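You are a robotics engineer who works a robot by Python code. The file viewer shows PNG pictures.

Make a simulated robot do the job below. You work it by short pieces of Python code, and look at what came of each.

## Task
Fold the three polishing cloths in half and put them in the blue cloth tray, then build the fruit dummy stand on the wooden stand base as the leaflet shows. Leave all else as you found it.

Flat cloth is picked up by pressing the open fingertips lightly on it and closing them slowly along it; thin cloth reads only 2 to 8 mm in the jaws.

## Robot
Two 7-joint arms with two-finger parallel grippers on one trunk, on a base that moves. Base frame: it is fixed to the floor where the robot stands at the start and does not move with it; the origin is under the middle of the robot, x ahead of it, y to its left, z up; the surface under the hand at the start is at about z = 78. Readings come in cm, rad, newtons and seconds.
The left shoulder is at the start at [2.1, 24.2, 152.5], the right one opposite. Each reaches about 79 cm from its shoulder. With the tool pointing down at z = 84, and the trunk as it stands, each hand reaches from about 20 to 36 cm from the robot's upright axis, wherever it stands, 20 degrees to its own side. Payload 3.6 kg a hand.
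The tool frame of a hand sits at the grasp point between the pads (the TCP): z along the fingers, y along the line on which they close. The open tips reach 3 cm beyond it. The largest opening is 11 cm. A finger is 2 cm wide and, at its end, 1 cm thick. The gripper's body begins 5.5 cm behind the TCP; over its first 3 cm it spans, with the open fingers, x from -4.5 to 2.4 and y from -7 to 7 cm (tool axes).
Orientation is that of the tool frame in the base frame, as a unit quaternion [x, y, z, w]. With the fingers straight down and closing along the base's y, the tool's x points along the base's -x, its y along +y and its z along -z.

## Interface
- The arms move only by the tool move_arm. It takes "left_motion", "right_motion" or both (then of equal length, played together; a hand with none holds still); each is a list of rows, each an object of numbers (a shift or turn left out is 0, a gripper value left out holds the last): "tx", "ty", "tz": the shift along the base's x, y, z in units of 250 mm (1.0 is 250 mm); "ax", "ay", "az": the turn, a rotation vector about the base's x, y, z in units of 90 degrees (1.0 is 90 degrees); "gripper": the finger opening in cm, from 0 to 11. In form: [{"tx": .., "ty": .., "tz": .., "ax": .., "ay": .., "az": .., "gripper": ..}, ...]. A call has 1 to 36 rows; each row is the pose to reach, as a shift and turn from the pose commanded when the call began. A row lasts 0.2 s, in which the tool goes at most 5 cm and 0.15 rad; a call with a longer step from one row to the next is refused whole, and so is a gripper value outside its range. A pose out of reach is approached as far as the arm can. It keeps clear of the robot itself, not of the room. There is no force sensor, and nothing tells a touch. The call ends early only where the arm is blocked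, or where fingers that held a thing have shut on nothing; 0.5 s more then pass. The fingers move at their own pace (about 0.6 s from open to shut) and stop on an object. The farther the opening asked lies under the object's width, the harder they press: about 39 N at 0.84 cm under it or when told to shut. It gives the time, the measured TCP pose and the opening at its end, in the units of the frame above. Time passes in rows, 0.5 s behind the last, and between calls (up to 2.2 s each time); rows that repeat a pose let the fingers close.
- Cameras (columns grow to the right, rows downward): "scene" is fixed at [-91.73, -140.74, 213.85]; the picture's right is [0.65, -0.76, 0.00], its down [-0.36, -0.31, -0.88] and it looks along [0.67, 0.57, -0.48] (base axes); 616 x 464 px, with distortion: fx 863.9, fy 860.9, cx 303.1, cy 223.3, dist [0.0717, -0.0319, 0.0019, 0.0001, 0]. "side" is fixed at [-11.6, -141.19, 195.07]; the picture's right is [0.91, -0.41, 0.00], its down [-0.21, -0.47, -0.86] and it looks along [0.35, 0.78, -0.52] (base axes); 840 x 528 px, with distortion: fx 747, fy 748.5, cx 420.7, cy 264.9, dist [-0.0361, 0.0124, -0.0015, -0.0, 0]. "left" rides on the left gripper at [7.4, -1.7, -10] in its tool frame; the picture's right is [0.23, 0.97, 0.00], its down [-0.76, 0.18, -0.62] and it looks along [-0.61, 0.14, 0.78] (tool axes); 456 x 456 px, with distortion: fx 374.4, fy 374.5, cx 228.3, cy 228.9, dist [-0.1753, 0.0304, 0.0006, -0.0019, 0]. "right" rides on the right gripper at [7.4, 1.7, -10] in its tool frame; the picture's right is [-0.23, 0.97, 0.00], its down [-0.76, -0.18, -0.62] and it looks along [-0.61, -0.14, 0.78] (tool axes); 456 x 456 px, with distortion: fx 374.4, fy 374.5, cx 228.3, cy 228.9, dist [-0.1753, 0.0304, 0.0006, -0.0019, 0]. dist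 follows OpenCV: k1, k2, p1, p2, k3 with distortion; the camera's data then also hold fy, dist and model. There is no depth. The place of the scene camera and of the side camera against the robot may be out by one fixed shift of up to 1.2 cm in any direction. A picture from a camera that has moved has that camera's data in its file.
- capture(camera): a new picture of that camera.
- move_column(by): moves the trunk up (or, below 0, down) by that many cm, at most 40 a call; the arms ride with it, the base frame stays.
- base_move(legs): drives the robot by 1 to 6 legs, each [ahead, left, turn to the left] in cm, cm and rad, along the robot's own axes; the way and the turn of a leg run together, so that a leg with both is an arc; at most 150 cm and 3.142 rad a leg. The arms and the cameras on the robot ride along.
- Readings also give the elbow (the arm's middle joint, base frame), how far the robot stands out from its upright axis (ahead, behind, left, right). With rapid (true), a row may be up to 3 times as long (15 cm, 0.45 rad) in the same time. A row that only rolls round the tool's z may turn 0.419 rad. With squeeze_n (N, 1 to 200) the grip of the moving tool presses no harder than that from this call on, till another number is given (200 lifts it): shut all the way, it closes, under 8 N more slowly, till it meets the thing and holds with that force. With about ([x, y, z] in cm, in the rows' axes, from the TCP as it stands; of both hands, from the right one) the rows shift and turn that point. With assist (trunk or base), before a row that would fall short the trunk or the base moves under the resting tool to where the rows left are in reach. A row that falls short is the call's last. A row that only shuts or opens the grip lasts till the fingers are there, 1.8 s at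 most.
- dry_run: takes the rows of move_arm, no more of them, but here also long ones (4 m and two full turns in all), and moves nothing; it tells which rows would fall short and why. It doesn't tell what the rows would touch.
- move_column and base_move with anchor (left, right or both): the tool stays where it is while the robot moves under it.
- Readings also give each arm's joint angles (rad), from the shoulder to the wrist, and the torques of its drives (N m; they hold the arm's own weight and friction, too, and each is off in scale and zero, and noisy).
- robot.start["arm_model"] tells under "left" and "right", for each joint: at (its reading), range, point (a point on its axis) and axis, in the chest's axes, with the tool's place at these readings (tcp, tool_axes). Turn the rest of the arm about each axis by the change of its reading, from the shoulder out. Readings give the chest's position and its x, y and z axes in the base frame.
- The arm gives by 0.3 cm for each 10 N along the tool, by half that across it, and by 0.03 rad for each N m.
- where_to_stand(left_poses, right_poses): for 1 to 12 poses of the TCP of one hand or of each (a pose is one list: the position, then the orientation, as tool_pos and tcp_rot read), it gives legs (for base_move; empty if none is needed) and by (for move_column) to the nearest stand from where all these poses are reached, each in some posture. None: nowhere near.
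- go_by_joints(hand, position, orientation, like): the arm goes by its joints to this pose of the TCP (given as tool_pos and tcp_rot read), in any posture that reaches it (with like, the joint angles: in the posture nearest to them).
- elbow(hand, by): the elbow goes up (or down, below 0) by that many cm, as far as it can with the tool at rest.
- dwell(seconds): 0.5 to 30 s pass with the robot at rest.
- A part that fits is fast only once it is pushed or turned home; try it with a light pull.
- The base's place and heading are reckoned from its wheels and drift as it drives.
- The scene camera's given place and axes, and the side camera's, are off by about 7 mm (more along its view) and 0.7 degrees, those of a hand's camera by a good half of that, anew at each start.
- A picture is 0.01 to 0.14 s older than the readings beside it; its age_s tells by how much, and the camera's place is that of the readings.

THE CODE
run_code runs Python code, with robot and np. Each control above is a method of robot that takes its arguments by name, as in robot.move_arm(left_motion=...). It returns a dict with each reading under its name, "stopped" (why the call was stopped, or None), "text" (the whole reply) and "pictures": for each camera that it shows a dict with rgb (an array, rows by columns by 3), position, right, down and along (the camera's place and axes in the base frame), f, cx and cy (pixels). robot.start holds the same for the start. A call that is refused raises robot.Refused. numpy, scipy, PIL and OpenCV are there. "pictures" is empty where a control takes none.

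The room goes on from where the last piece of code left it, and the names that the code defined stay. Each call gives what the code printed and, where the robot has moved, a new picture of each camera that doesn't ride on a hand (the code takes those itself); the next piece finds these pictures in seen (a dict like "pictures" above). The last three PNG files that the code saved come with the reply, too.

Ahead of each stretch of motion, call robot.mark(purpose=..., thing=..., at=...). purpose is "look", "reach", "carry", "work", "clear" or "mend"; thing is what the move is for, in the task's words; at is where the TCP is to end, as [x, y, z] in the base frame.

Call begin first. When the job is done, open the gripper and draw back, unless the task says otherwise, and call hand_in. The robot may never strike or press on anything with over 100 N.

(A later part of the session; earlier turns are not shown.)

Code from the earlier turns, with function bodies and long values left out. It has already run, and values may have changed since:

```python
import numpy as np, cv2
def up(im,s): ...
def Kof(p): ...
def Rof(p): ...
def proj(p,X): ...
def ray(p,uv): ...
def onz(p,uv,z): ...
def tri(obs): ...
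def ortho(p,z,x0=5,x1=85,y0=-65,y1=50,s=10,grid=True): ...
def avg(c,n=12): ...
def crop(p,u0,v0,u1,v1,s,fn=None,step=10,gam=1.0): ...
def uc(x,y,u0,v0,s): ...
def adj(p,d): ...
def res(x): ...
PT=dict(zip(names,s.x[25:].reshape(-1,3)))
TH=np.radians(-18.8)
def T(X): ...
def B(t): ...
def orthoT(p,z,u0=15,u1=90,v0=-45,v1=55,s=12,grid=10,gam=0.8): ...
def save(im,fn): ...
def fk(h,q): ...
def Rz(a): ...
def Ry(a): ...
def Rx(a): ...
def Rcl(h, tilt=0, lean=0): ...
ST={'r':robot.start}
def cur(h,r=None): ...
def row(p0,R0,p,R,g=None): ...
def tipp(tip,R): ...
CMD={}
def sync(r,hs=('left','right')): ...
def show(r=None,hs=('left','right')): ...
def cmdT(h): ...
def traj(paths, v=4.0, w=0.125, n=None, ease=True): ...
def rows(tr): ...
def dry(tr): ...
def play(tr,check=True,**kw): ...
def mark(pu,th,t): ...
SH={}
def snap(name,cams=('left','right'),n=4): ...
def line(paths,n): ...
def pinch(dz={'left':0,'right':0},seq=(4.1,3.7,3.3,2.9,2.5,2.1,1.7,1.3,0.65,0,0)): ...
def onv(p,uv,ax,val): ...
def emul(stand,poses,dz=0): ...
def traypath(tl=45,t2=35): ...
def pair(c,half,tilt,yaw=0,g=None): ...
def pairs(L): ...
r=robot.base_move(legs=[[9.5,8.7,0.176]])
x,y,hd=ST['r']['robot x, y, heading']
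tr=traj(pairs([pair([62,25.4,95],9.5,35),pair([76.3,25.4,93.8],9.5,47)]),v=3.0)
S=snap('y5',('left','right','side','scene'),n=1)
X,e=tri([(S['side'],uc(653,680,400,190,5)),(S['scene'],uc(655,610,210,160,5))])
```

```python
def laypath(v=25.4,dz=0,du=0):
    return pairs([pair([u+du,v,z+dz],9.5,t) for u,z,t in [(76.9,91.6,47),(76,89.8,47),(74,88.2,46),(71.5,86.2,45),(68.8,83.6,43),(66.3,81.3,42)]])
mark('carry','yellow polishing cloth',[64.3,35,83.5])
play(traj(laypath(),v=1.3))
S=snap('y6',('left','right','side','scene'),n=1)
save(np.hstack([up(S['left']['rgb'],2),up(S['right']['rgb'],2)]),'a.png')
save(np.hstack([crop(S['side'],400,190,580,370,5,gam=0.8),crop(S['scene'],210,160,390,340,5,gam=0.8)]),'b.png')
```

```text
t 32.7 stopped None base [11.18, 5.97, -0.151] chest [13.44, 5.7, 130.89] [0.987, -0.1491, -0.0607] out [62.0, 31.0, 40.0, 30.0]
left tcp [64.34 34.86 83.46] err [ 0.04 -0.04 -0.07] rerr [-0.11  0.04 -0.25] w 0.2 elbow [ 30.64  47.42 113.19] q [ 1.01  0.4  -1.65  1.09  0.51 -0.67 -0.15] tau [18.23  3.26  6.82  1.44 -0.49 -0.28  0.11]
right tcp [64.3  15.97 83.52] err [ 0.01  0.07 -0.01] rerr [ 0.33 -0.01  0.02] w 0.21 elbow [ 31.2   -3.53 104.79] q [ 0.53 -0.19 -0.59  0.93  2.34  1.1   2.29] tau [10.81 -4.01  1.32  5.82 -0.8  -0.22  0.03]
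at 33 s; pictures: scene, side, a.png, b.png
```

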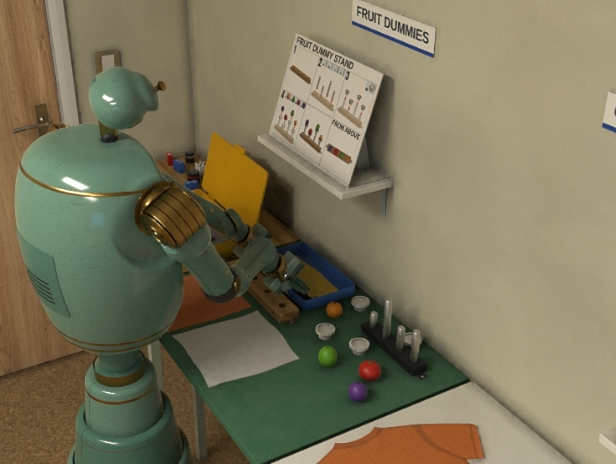

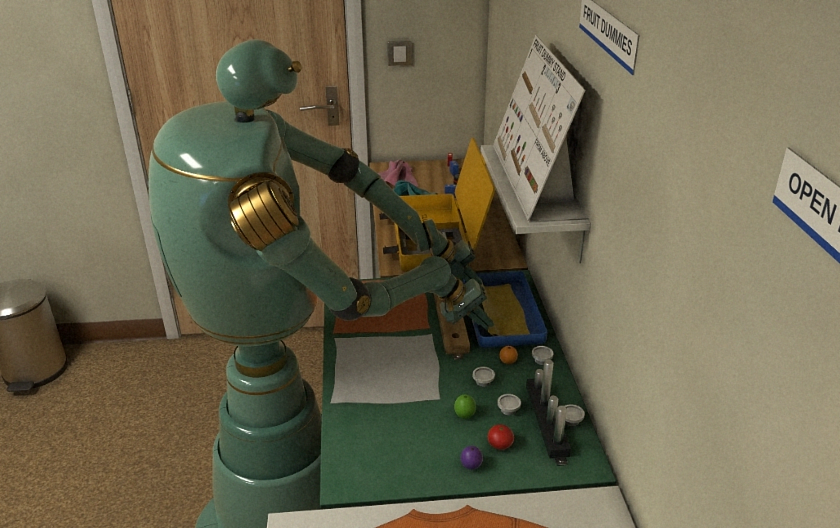

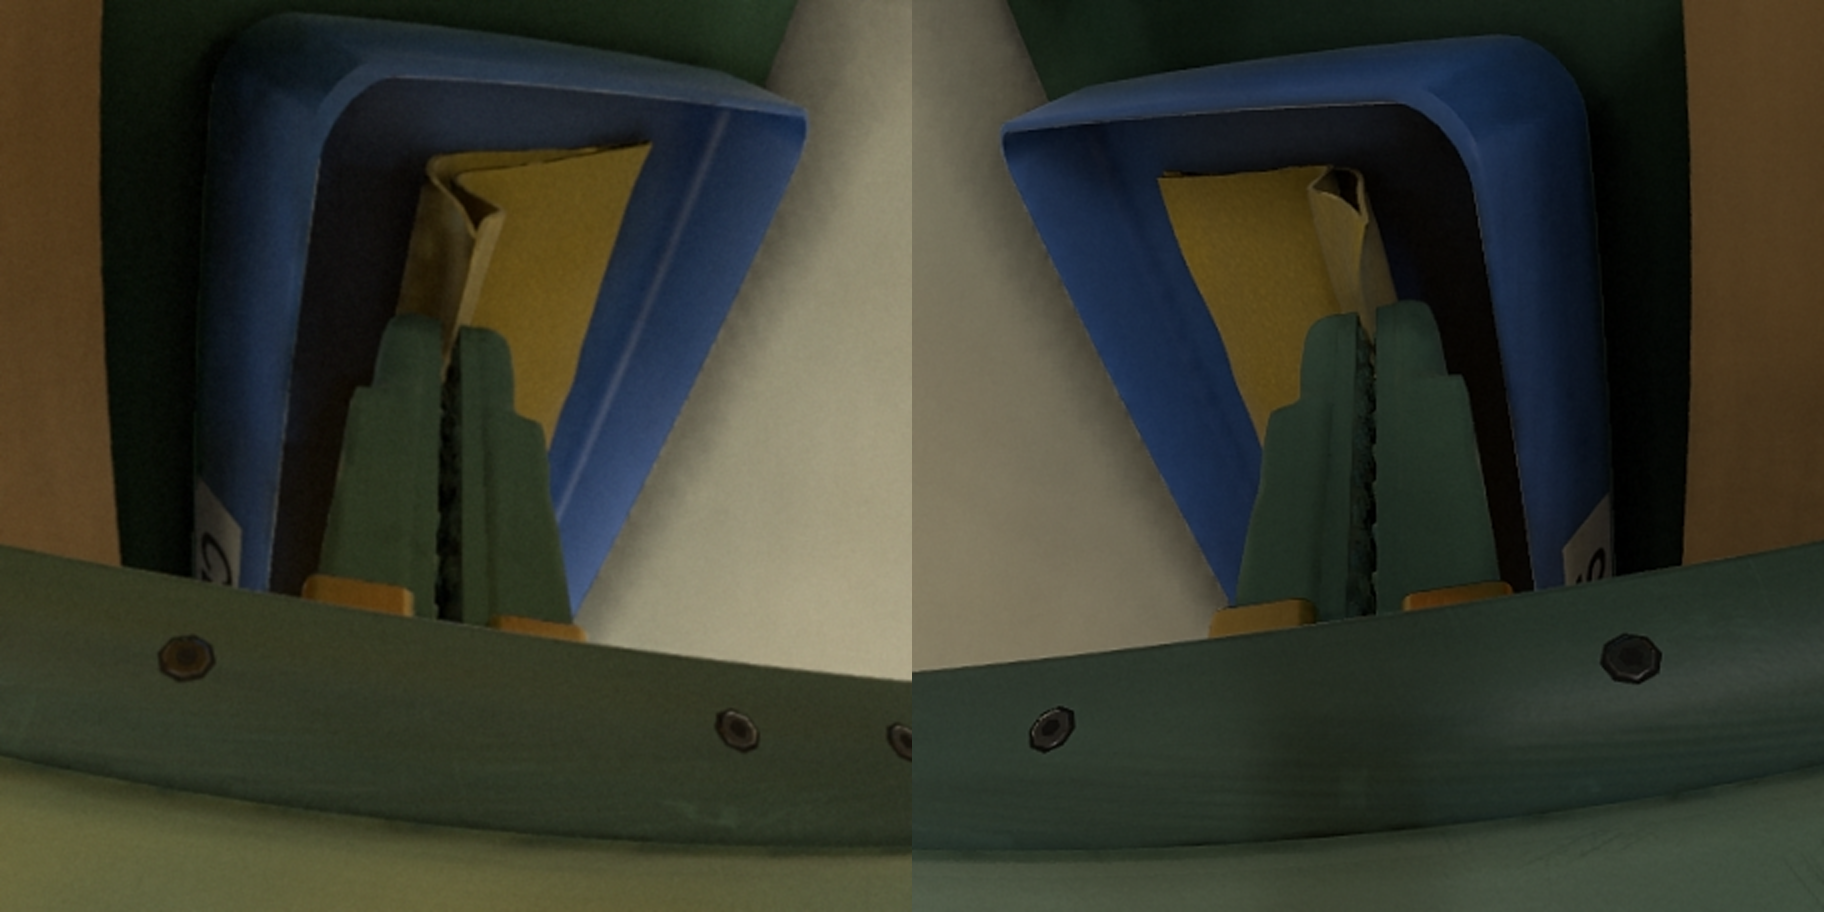

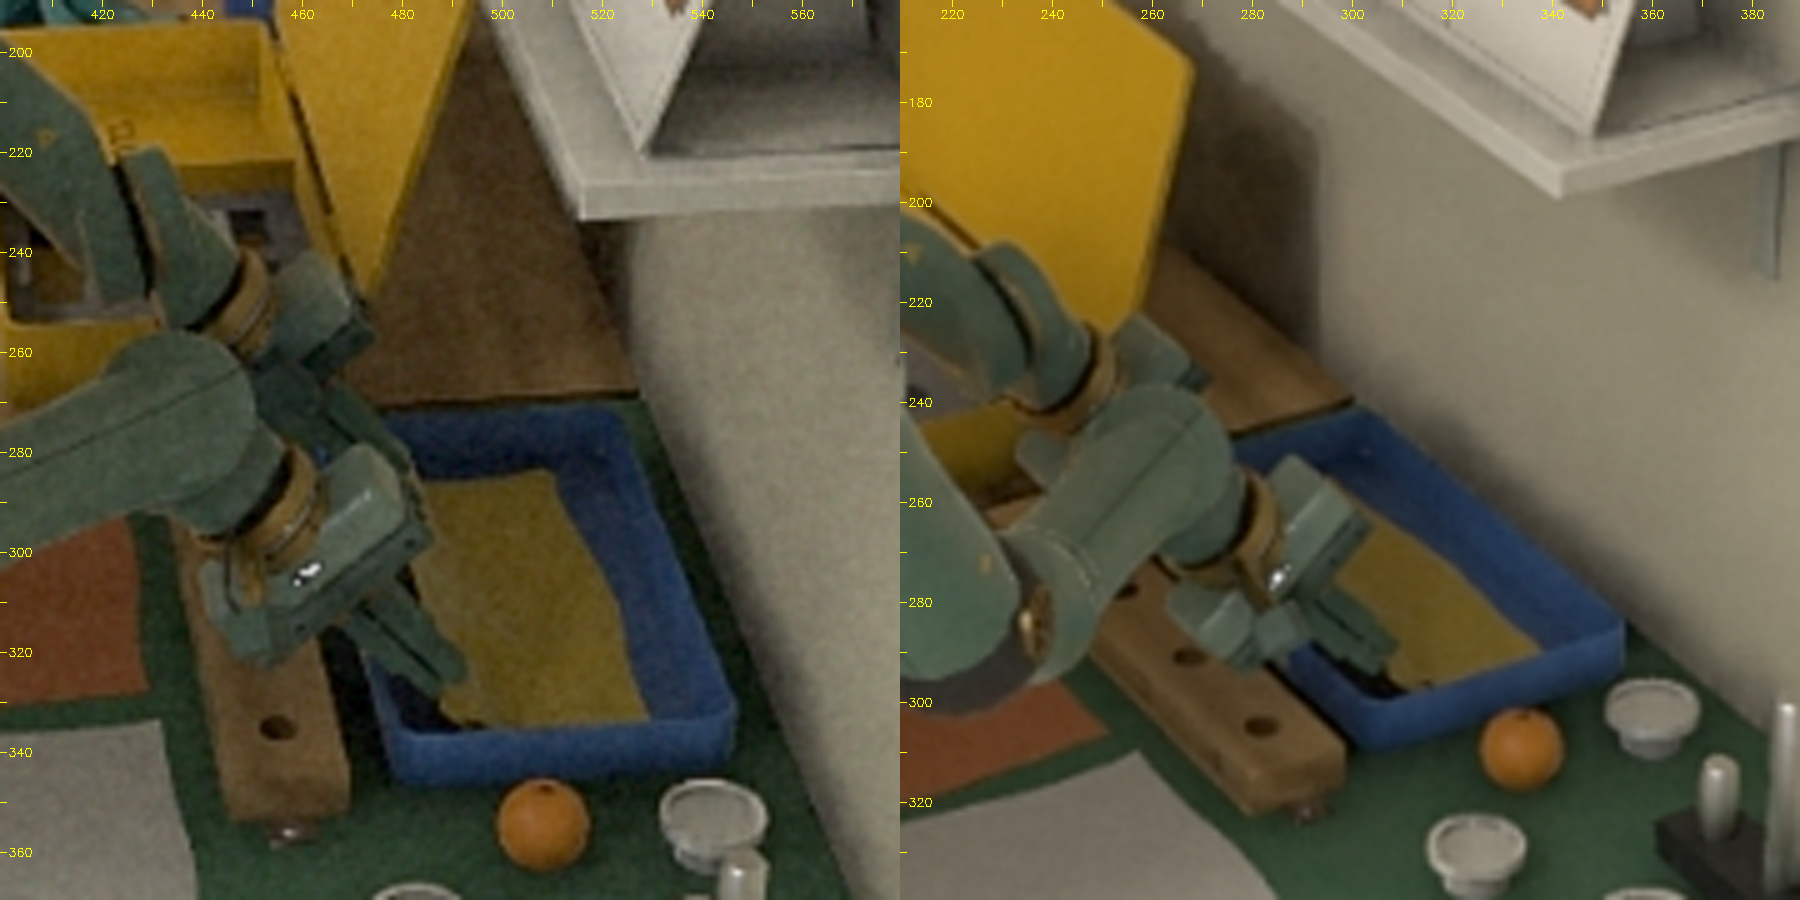

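```python
save(np.hstack([orthoT(S[h],81.4,u0=58,u1=84,v0=a,v1=a+22,s=36,grid=2,gam=0.6) for h,a in (('left',22),('right',8))]),'a.png')
save(np.hstack([orthoT(S[h],78.5,u0=58,u1=84,v0=a,v1=a+22,s=36,grid=2,gam=0.6) for h,a in (('left',22),('right',8))]),'b.png')
```

```text
at 33 s; pictures: a.png, b.png
```

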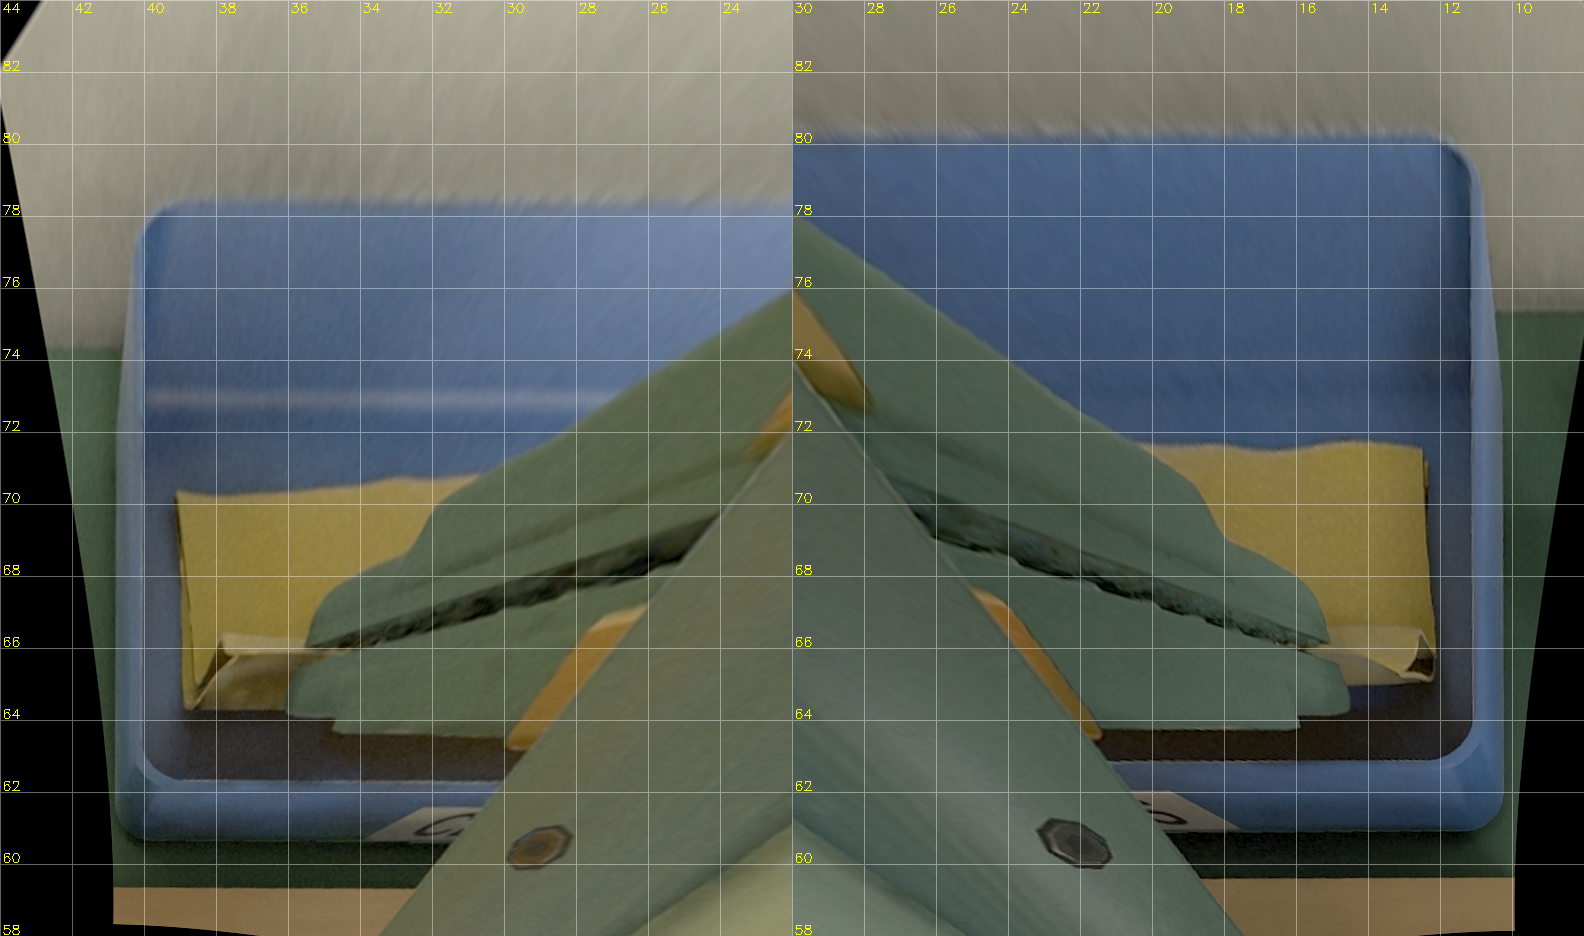

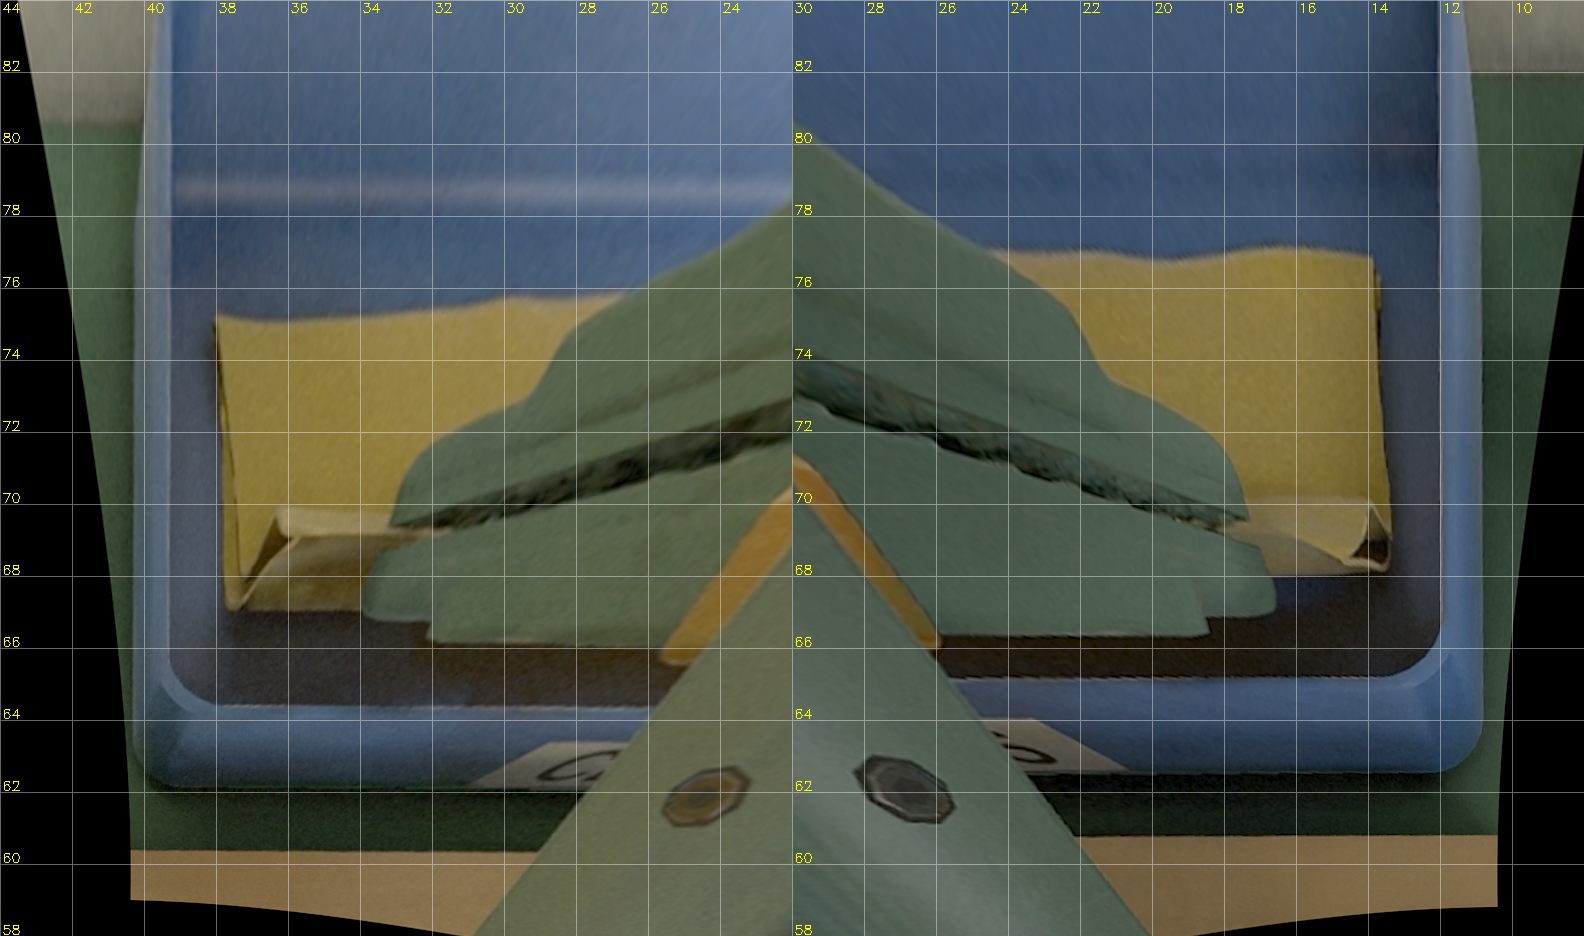

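```python
def release(gap=1.5,back=7,up_=3.5):
    tr={}
    for h in ('left','right'):
        p,R=cmdT(h); a=-R[:,2]; sh=np.array([0.15,0,0.15])
        tr[h]=[(p+sh*0.5,R,gap),(p+sh,R,gap),(p+sh,R,gap)]+[(p+sh+a*d+np.array([0,0,e]),R,gap) for d,e in [(0.4,0),(1.1,0),(2.0,0.1),(3.2,0.6),(4.8,up_*0.5),(6.2,up_*0.85),(back,up_)]]
    return play(tr)
mark('clear','yellow polishing cloth',[59.7,35,92])
release()
S=snap('y7',('left','right','side','scene'),n=2)
save(np.hstack([up(S['left']['rgb'],2),up(S['right']['rgb'],2)]),'a.png')
save(np.hstack([orthoT(S[h],78.6,u0=58,u1=84,v0=8,v1=44,s=24,grid=2,gam=0.6) for h in ('left','right')]),'b.png')
```

```text
t 35.2 stopped None base [11.18, 5.97, -0.151] chest [13.44, 5.68, 130.88] [0.987, -0.1491, -0.0608] out [58.0, 31.0, 47.0, 30.0]
left tcp [59.81 34.89 92.34] err [ 0.05 -0.01 -0.04] rerr [-0.11  0.04 -0.25] w 1.5 elbow [ 27.86  54.06 116.81] q [ 1.08  0.65 -1.59  1.62  0.64 -1.02 -0.04] tau [16.54  2.29  8.38  2.16 -0.41 -0.06  0.08]
right tcp [59.74 15.9  92.38] err [-0.02  0.   -0.  ] rerr [ 0.01  0.27 -0.18] w 1.51 elbow [ 28.26  -5.71 102.61] q [ 0.4  -0.13 -0.66  1.46  2.23  1.58  1.97] tau [ 9.83 -6.38  0.73  6.52 -0.61 -0.49  0.04]
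at 35 s; pictures: scene, side, a.png, b.png
```

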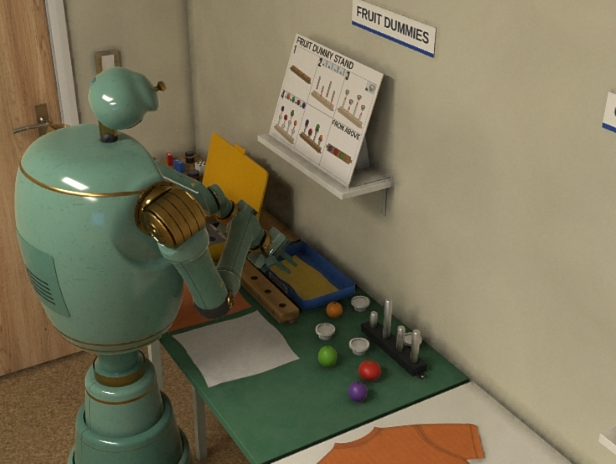

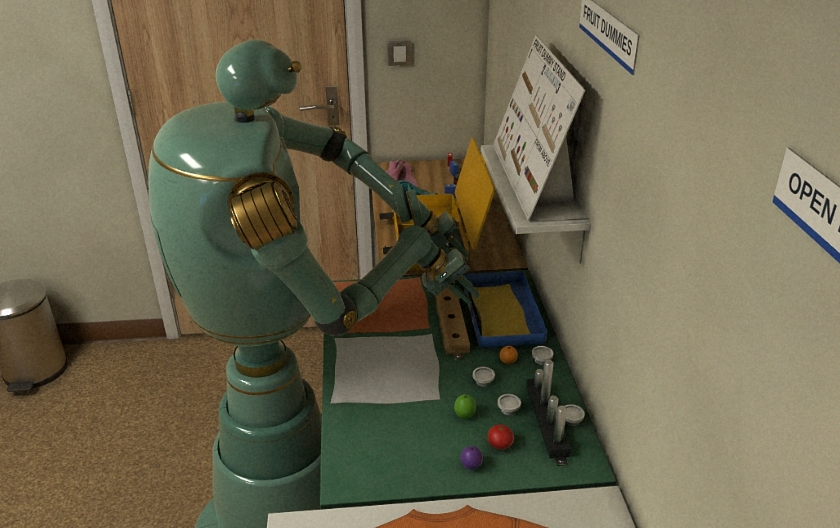

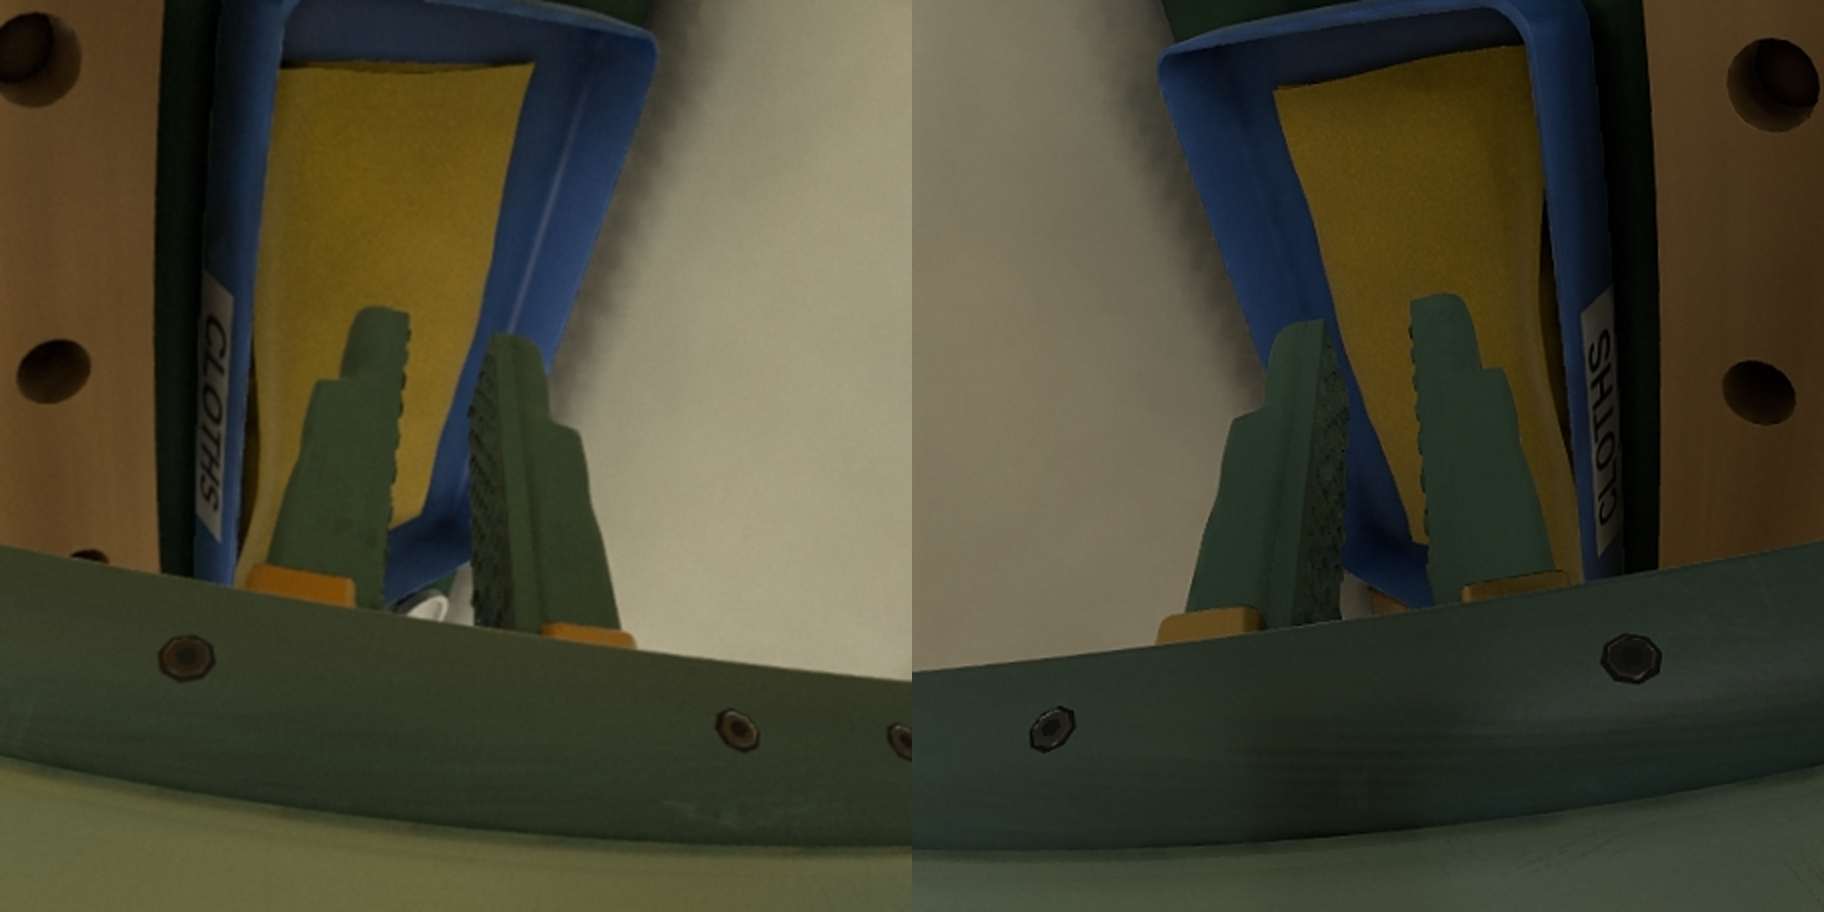

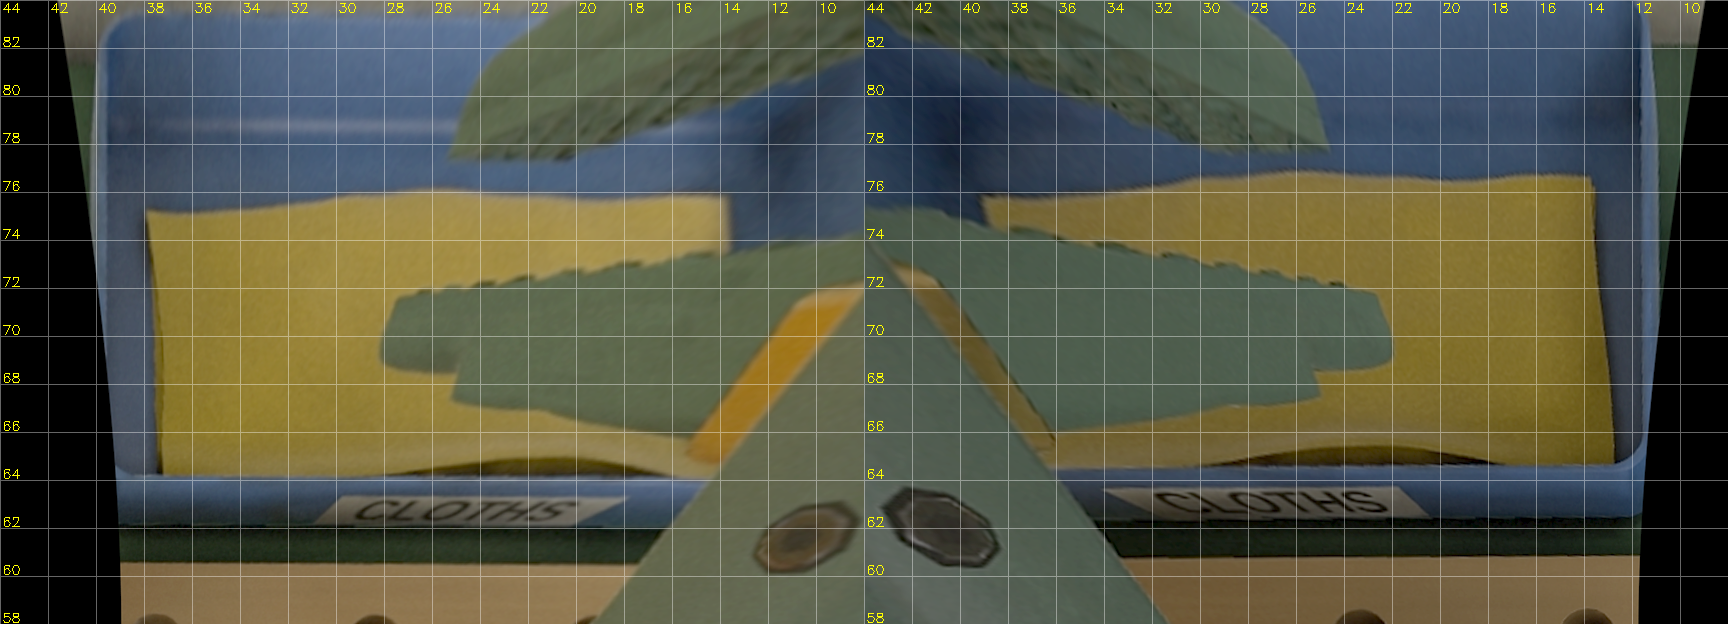

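```python
S2=snap('y7b',('left','right','side','scene'),n=8)
save(np.hstack([crop(S2['side'],455,262,555,352,9,gam=0.6),crop(S2['scene'],260,230,360,320,9,gam=0.6)]),'a.png')
save(np.hstack([crop(S2['left'],80,10,240,310,4,gam=0.55),crop(S2['right'],210,10,370,310,4,gam=0.55)]),'b.png')
```

```text
at 35 s; pictures: a.png, b.png
```

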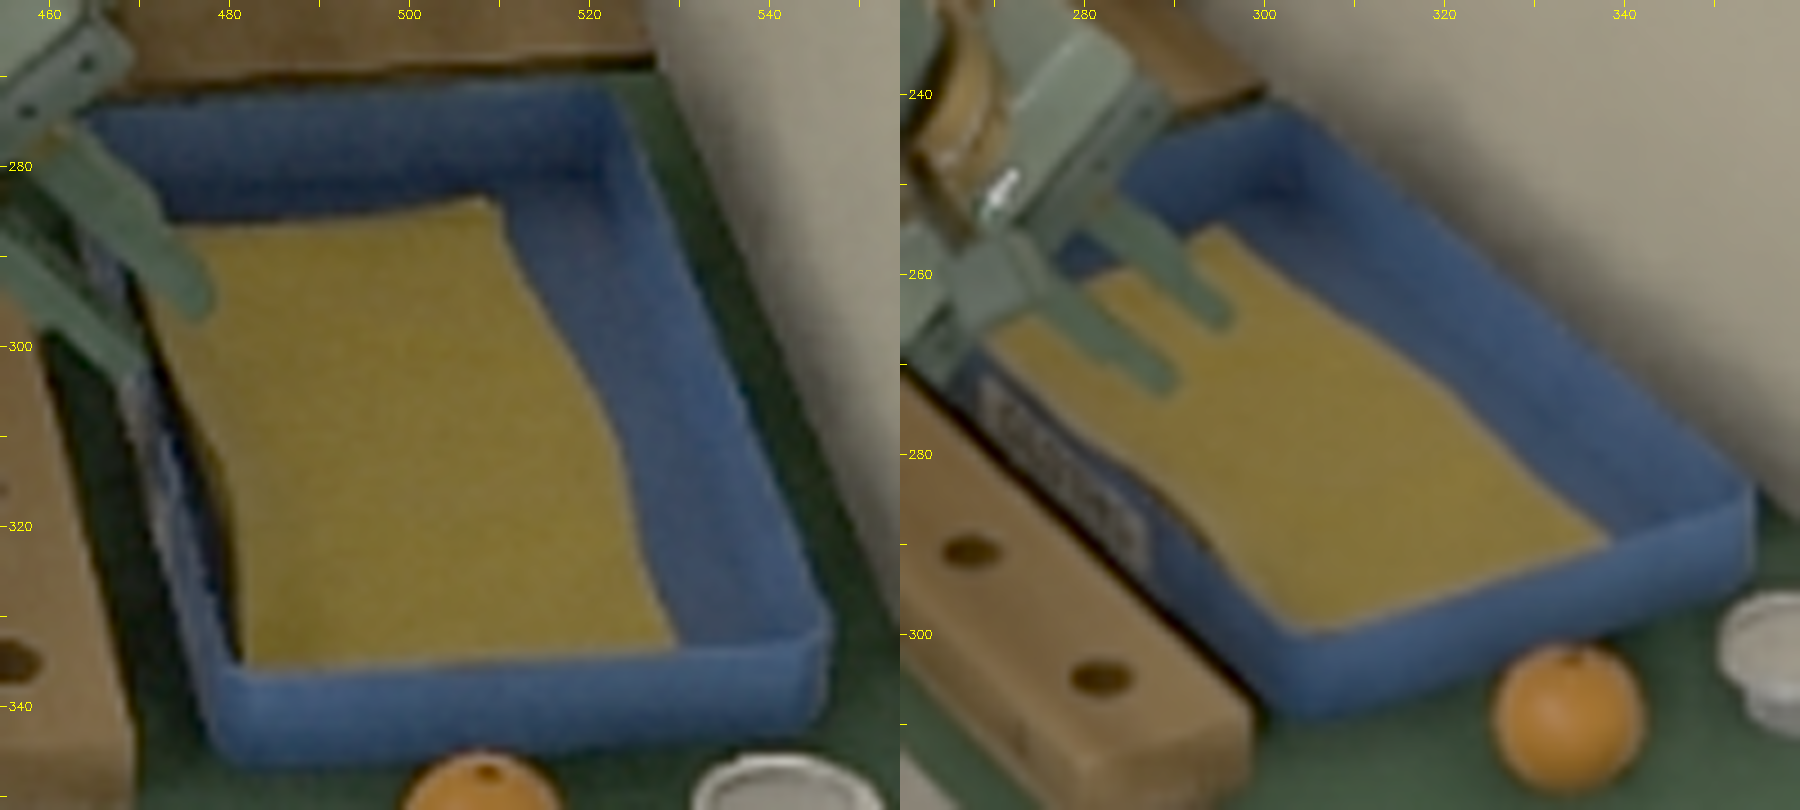

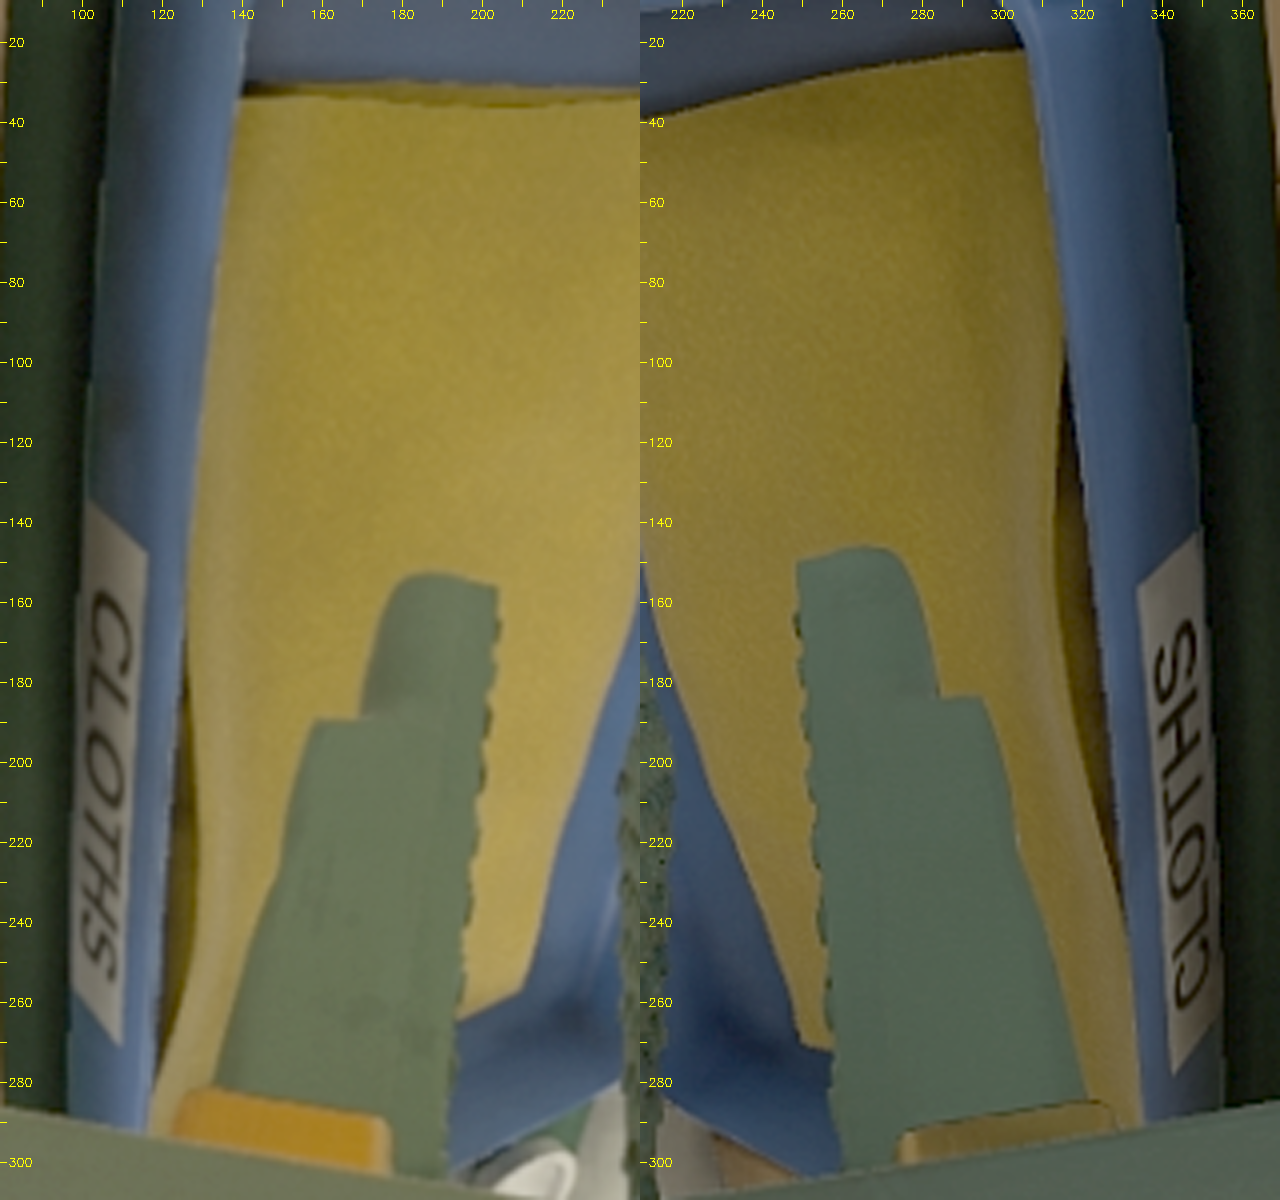

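```python
S4=SH['y4']
print(T(onz(S4['right'],uc(1541-912,235,0,0,2),78.08)),T(PT['WfL']),T(onz(S4['right'],uc(1558-912,294,0,0,2),78.08)),T(PT['OfR']))
mark('reach','white polishing cloth',[38.6,15,81])
tr=traj(pairs([pair([48,15,87],9.55,20,-1,3),pair([38.3,5.5,82],9.6,0,-2,4.5)]))
play(tr)
S=snap('w0',('left','right'))
save(np.hstack([orthoT(S[h],78.1,u0=20,u1=58,v0=-13,v1=25,s=20,grid=2) for h in ('left','right')]),'b.png')
```

```text
[51.26 18.08 78.08] [51.96 18.04 78.1 ] [50.79 20.81 78.08] [51.56 20.75 78.05]
t 37.6 stopped None base [11.18, 5.97, -0.151] chest [13.42, 5.7, 130.81] [0.9869, -0.1491, -0.061] out [37.0, 31.0, 34.0, 39.0]
left tcp [38.63 15.11 84.98] err [-0.    0.01 -0.02] rerr [0.07 0.09 0.18] w 4.5 elbow [ 31.7   42.18 111.28] q [ 0.97  0.22 -1.73  1.68  1.38 -1.65  0.29] tau [13.85 -0.99  7.65  3.08 -0.02 -0.1   0.08]
right tcp [37.96 -3.98 85.02] err [-0.01  0.11  0.02] rerr [-0.23 -0.12  0.12] w 4.51 elbow [ 15.87 -22.38 100.59] q [-0.12  0.31 -0.44  2.09  2.54  2.24  1.52] tau [ 3.47  1.25  1.37  6.   -0.17  0.07  0.05]
at 38 s; pictures: scene, side, b.png
```

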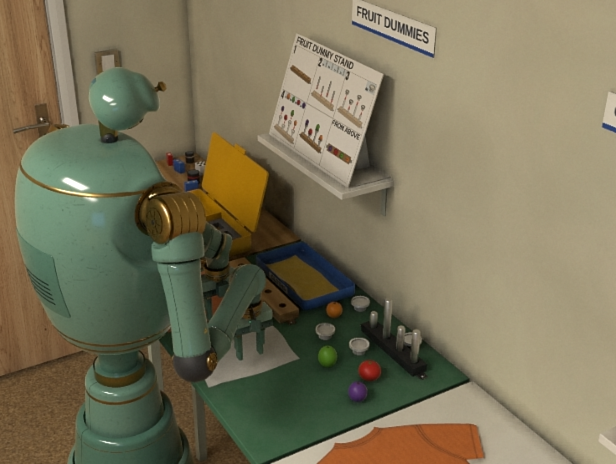

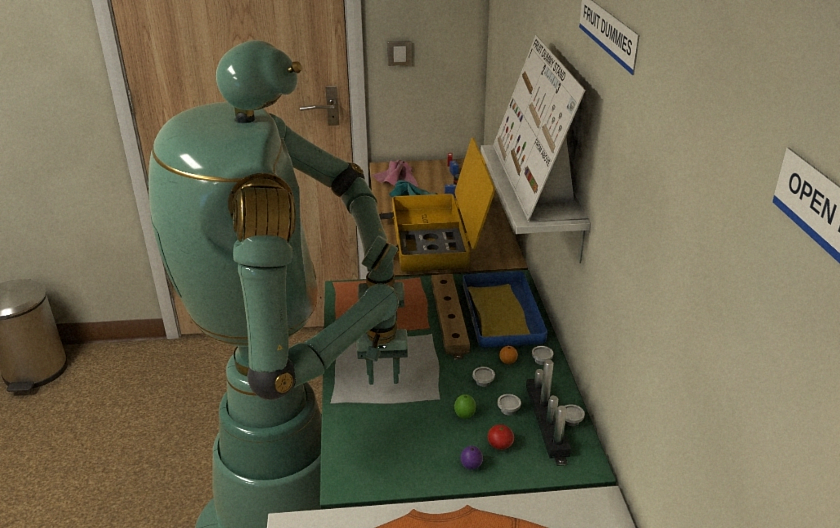

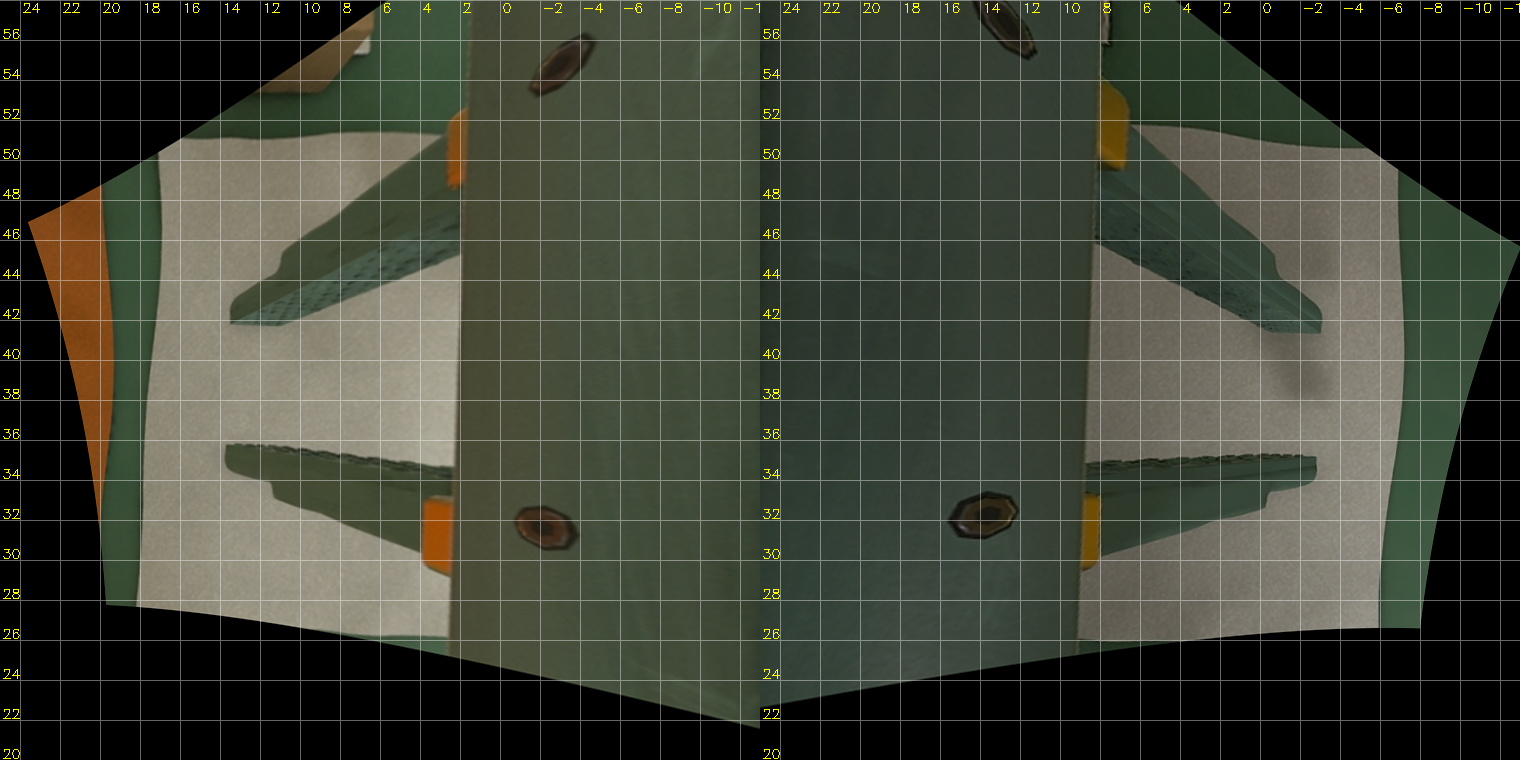

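```python
def press_pinch(pl,pr):
    r=play(traj({'left':[(pl,None)],'right':[(pr,None)]},n=5))
    e={h:T(cur(h)[0]-CMD[h][0])[2] for h in ('left','right')}
    if min(e.values())<0.1: print('no touch',e); return
    mark('work',THING,pl)
    pinch({h:float(np.clip(e[h]-0.3,-0.2,0.4)) for h in e})
THING='white polishing cloth'
press_pinch([38.8,14.7,80.75],[38.25,-4.3,80.85])
S=snap('w2',n=2)
save(np.hstack([up(S['left']['rgb'],2),up(S['right']['rgb'],2)]),'a.png')
```

```text
t 38.9 stopped None base [11.18, 5.97, -0.151] chest [13.3, 5.77, 130.88] [0.987, -0.1491, -0.0597] out [37.0, 31.0, 33.0, 37.0]
left tcp [38.8  14.76 81.  ] err [0.   0.06 0.25] rerr [0.16 0.02 0.02] w 4.5 elbow [ 30.6   40.73 109.59] q [ 0.9   0.18 -1.74  1.53  1.29 -1.55  0.19] tau [10.46 -2.17  4.71  2.7   0.08  0.43 -0.01]
right tcp [38.23 -4.25 81.21] err [-0.02  0.05  0.36] rerr [-0.23 -0.12  0.02] w 4.51 elbow [ 14.58 -20.8  100.3 ] q [-0.15  0.24 -0.39  1.96  2.59  2.05  1.54] tau [ 1.86  0.3   0.28  3.39  0.08 -0.19  0.04]
t 47.9 stopped None base [11.18, 5.97, -0.151] chest [13.3, 5.74, 130.85] [0.987, -0.1491, -0.0599] out [37.0, 31.0, 33.0, 37.0]
left tcp [38.72 14.66 80.97] err [-0.08 -0.04  0.27] rerr [-0.25  0.04 -0.14] w 0.66 elbow [ 30.6   40.73 109.59] q [ 0.9   0.18 -1.74  1.54  1.29 -1.54  0.19] tau [10.84 -0.17  4.9   1.9  -0.31  0.    0.08]
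right tcp [38.22 -4.2  81.22] err [-0.03  0.1   0.31] rerr [-0.14 -0.18  0.12] w 0.7 elbow [ 14.57 -20.72 100.3 ] q [-0.15  0.24 -0.39  1.96  2.59  2.05  1.54] tau [ 1.39  0.61  0.88  3.65 -0.05 -0.17  0.03]
at 48 s; pictures: scene, side, a.png
```

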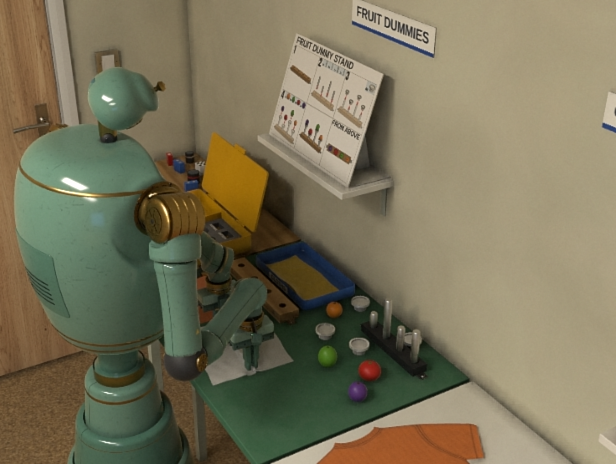

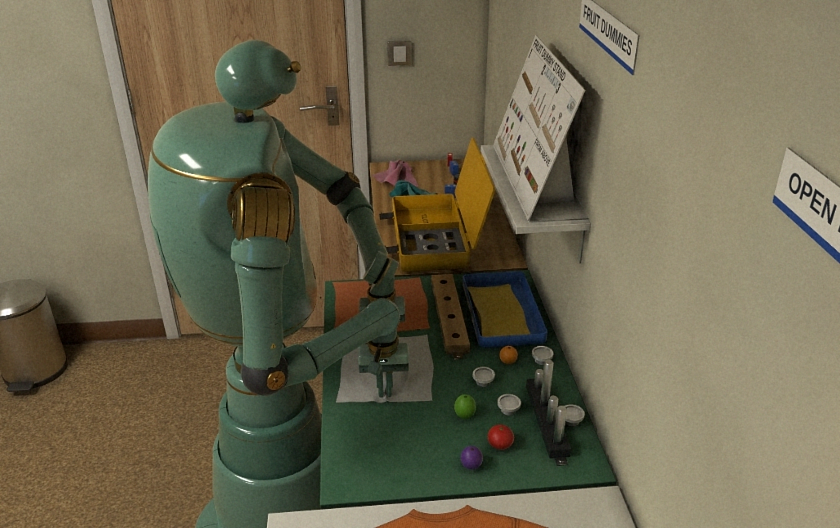

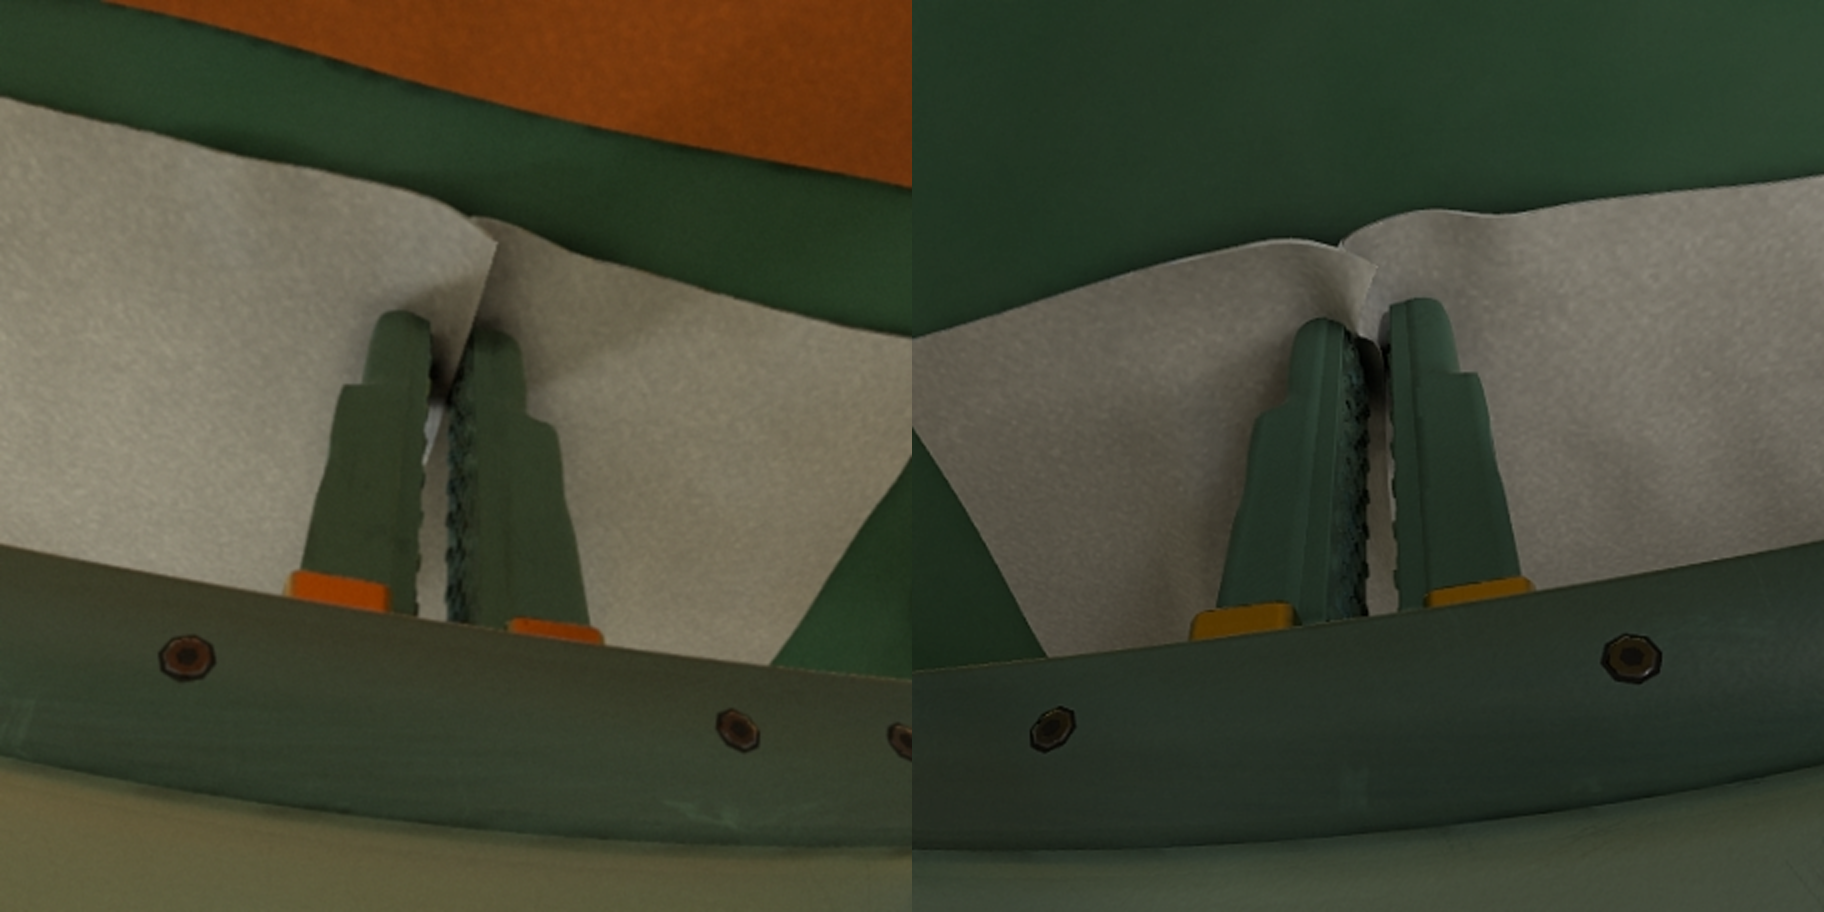

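```python
print(ST['r']['text'])
S=snap('w2',('left','right','side','scene'),n=6)
save(np.hstack([crop(S['left'],160,80,300,250,6,gam=0.6),crop(S['right'],160,80,300,250,6,gam=0.6)]),'a.png')
save(np.hstack([crop(S['side'],325,320,450,420,7,gam=0.7),crop(S['scene'],190,295,315,395,7,gam=0.7)]),'b.png')
```

```text
time: 47.9
left_tool_pos: [41.38, 1.4, 80.97]
left_tcp_rot: [0.824, 0.567, -0.002, 0.001]
left_width: 0.66
left_joint angles: [0.901, 0.185, -1.738, 1.536, 1.29, -1.545, 0.188]
left_joint torques: [10.84, -0.17, 4.9, 1.9, -0.31, 0.0, 0.08]
left_elbow: [42.09, 28.7, 109.59]
right_tool_pos: [34.83, -16.29, 81.22]
right_tcp_rot: [-0.569, 0.823, -0.002, 0.0]
right_width: 0.7
right_joint angles: [-0.15, 0.243, -0.387, 1.958, 2.587, 2.051, 1.539]
right_joint torques: [1.39, 0.61, 0.88, 3.65, -0.05, -0.17, 0.03]
right_elbow: [7.12, -24.31, 100.3]
left joints allow a turn about the tool's z of: [3.316, -3.316]
right joints allow a turn about the tool's z of: [0.873, -4.887]
trunk travel left (down, up): [-42.2, 34.1]
robot x, y, heading: [11.18, 5.97, -0.151]
stands out: [37.0, 31.0, 33.0, 37.0]
chest position: [13.3, 5.74, 130.85]
chest axes: [[0.987, -0.1491, -0.0599], [0.1494, 0.9888, -0.0002], [0.0592, -0.0088, 0.9982]]
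at 48 s; pictures: a.png, b.png
```

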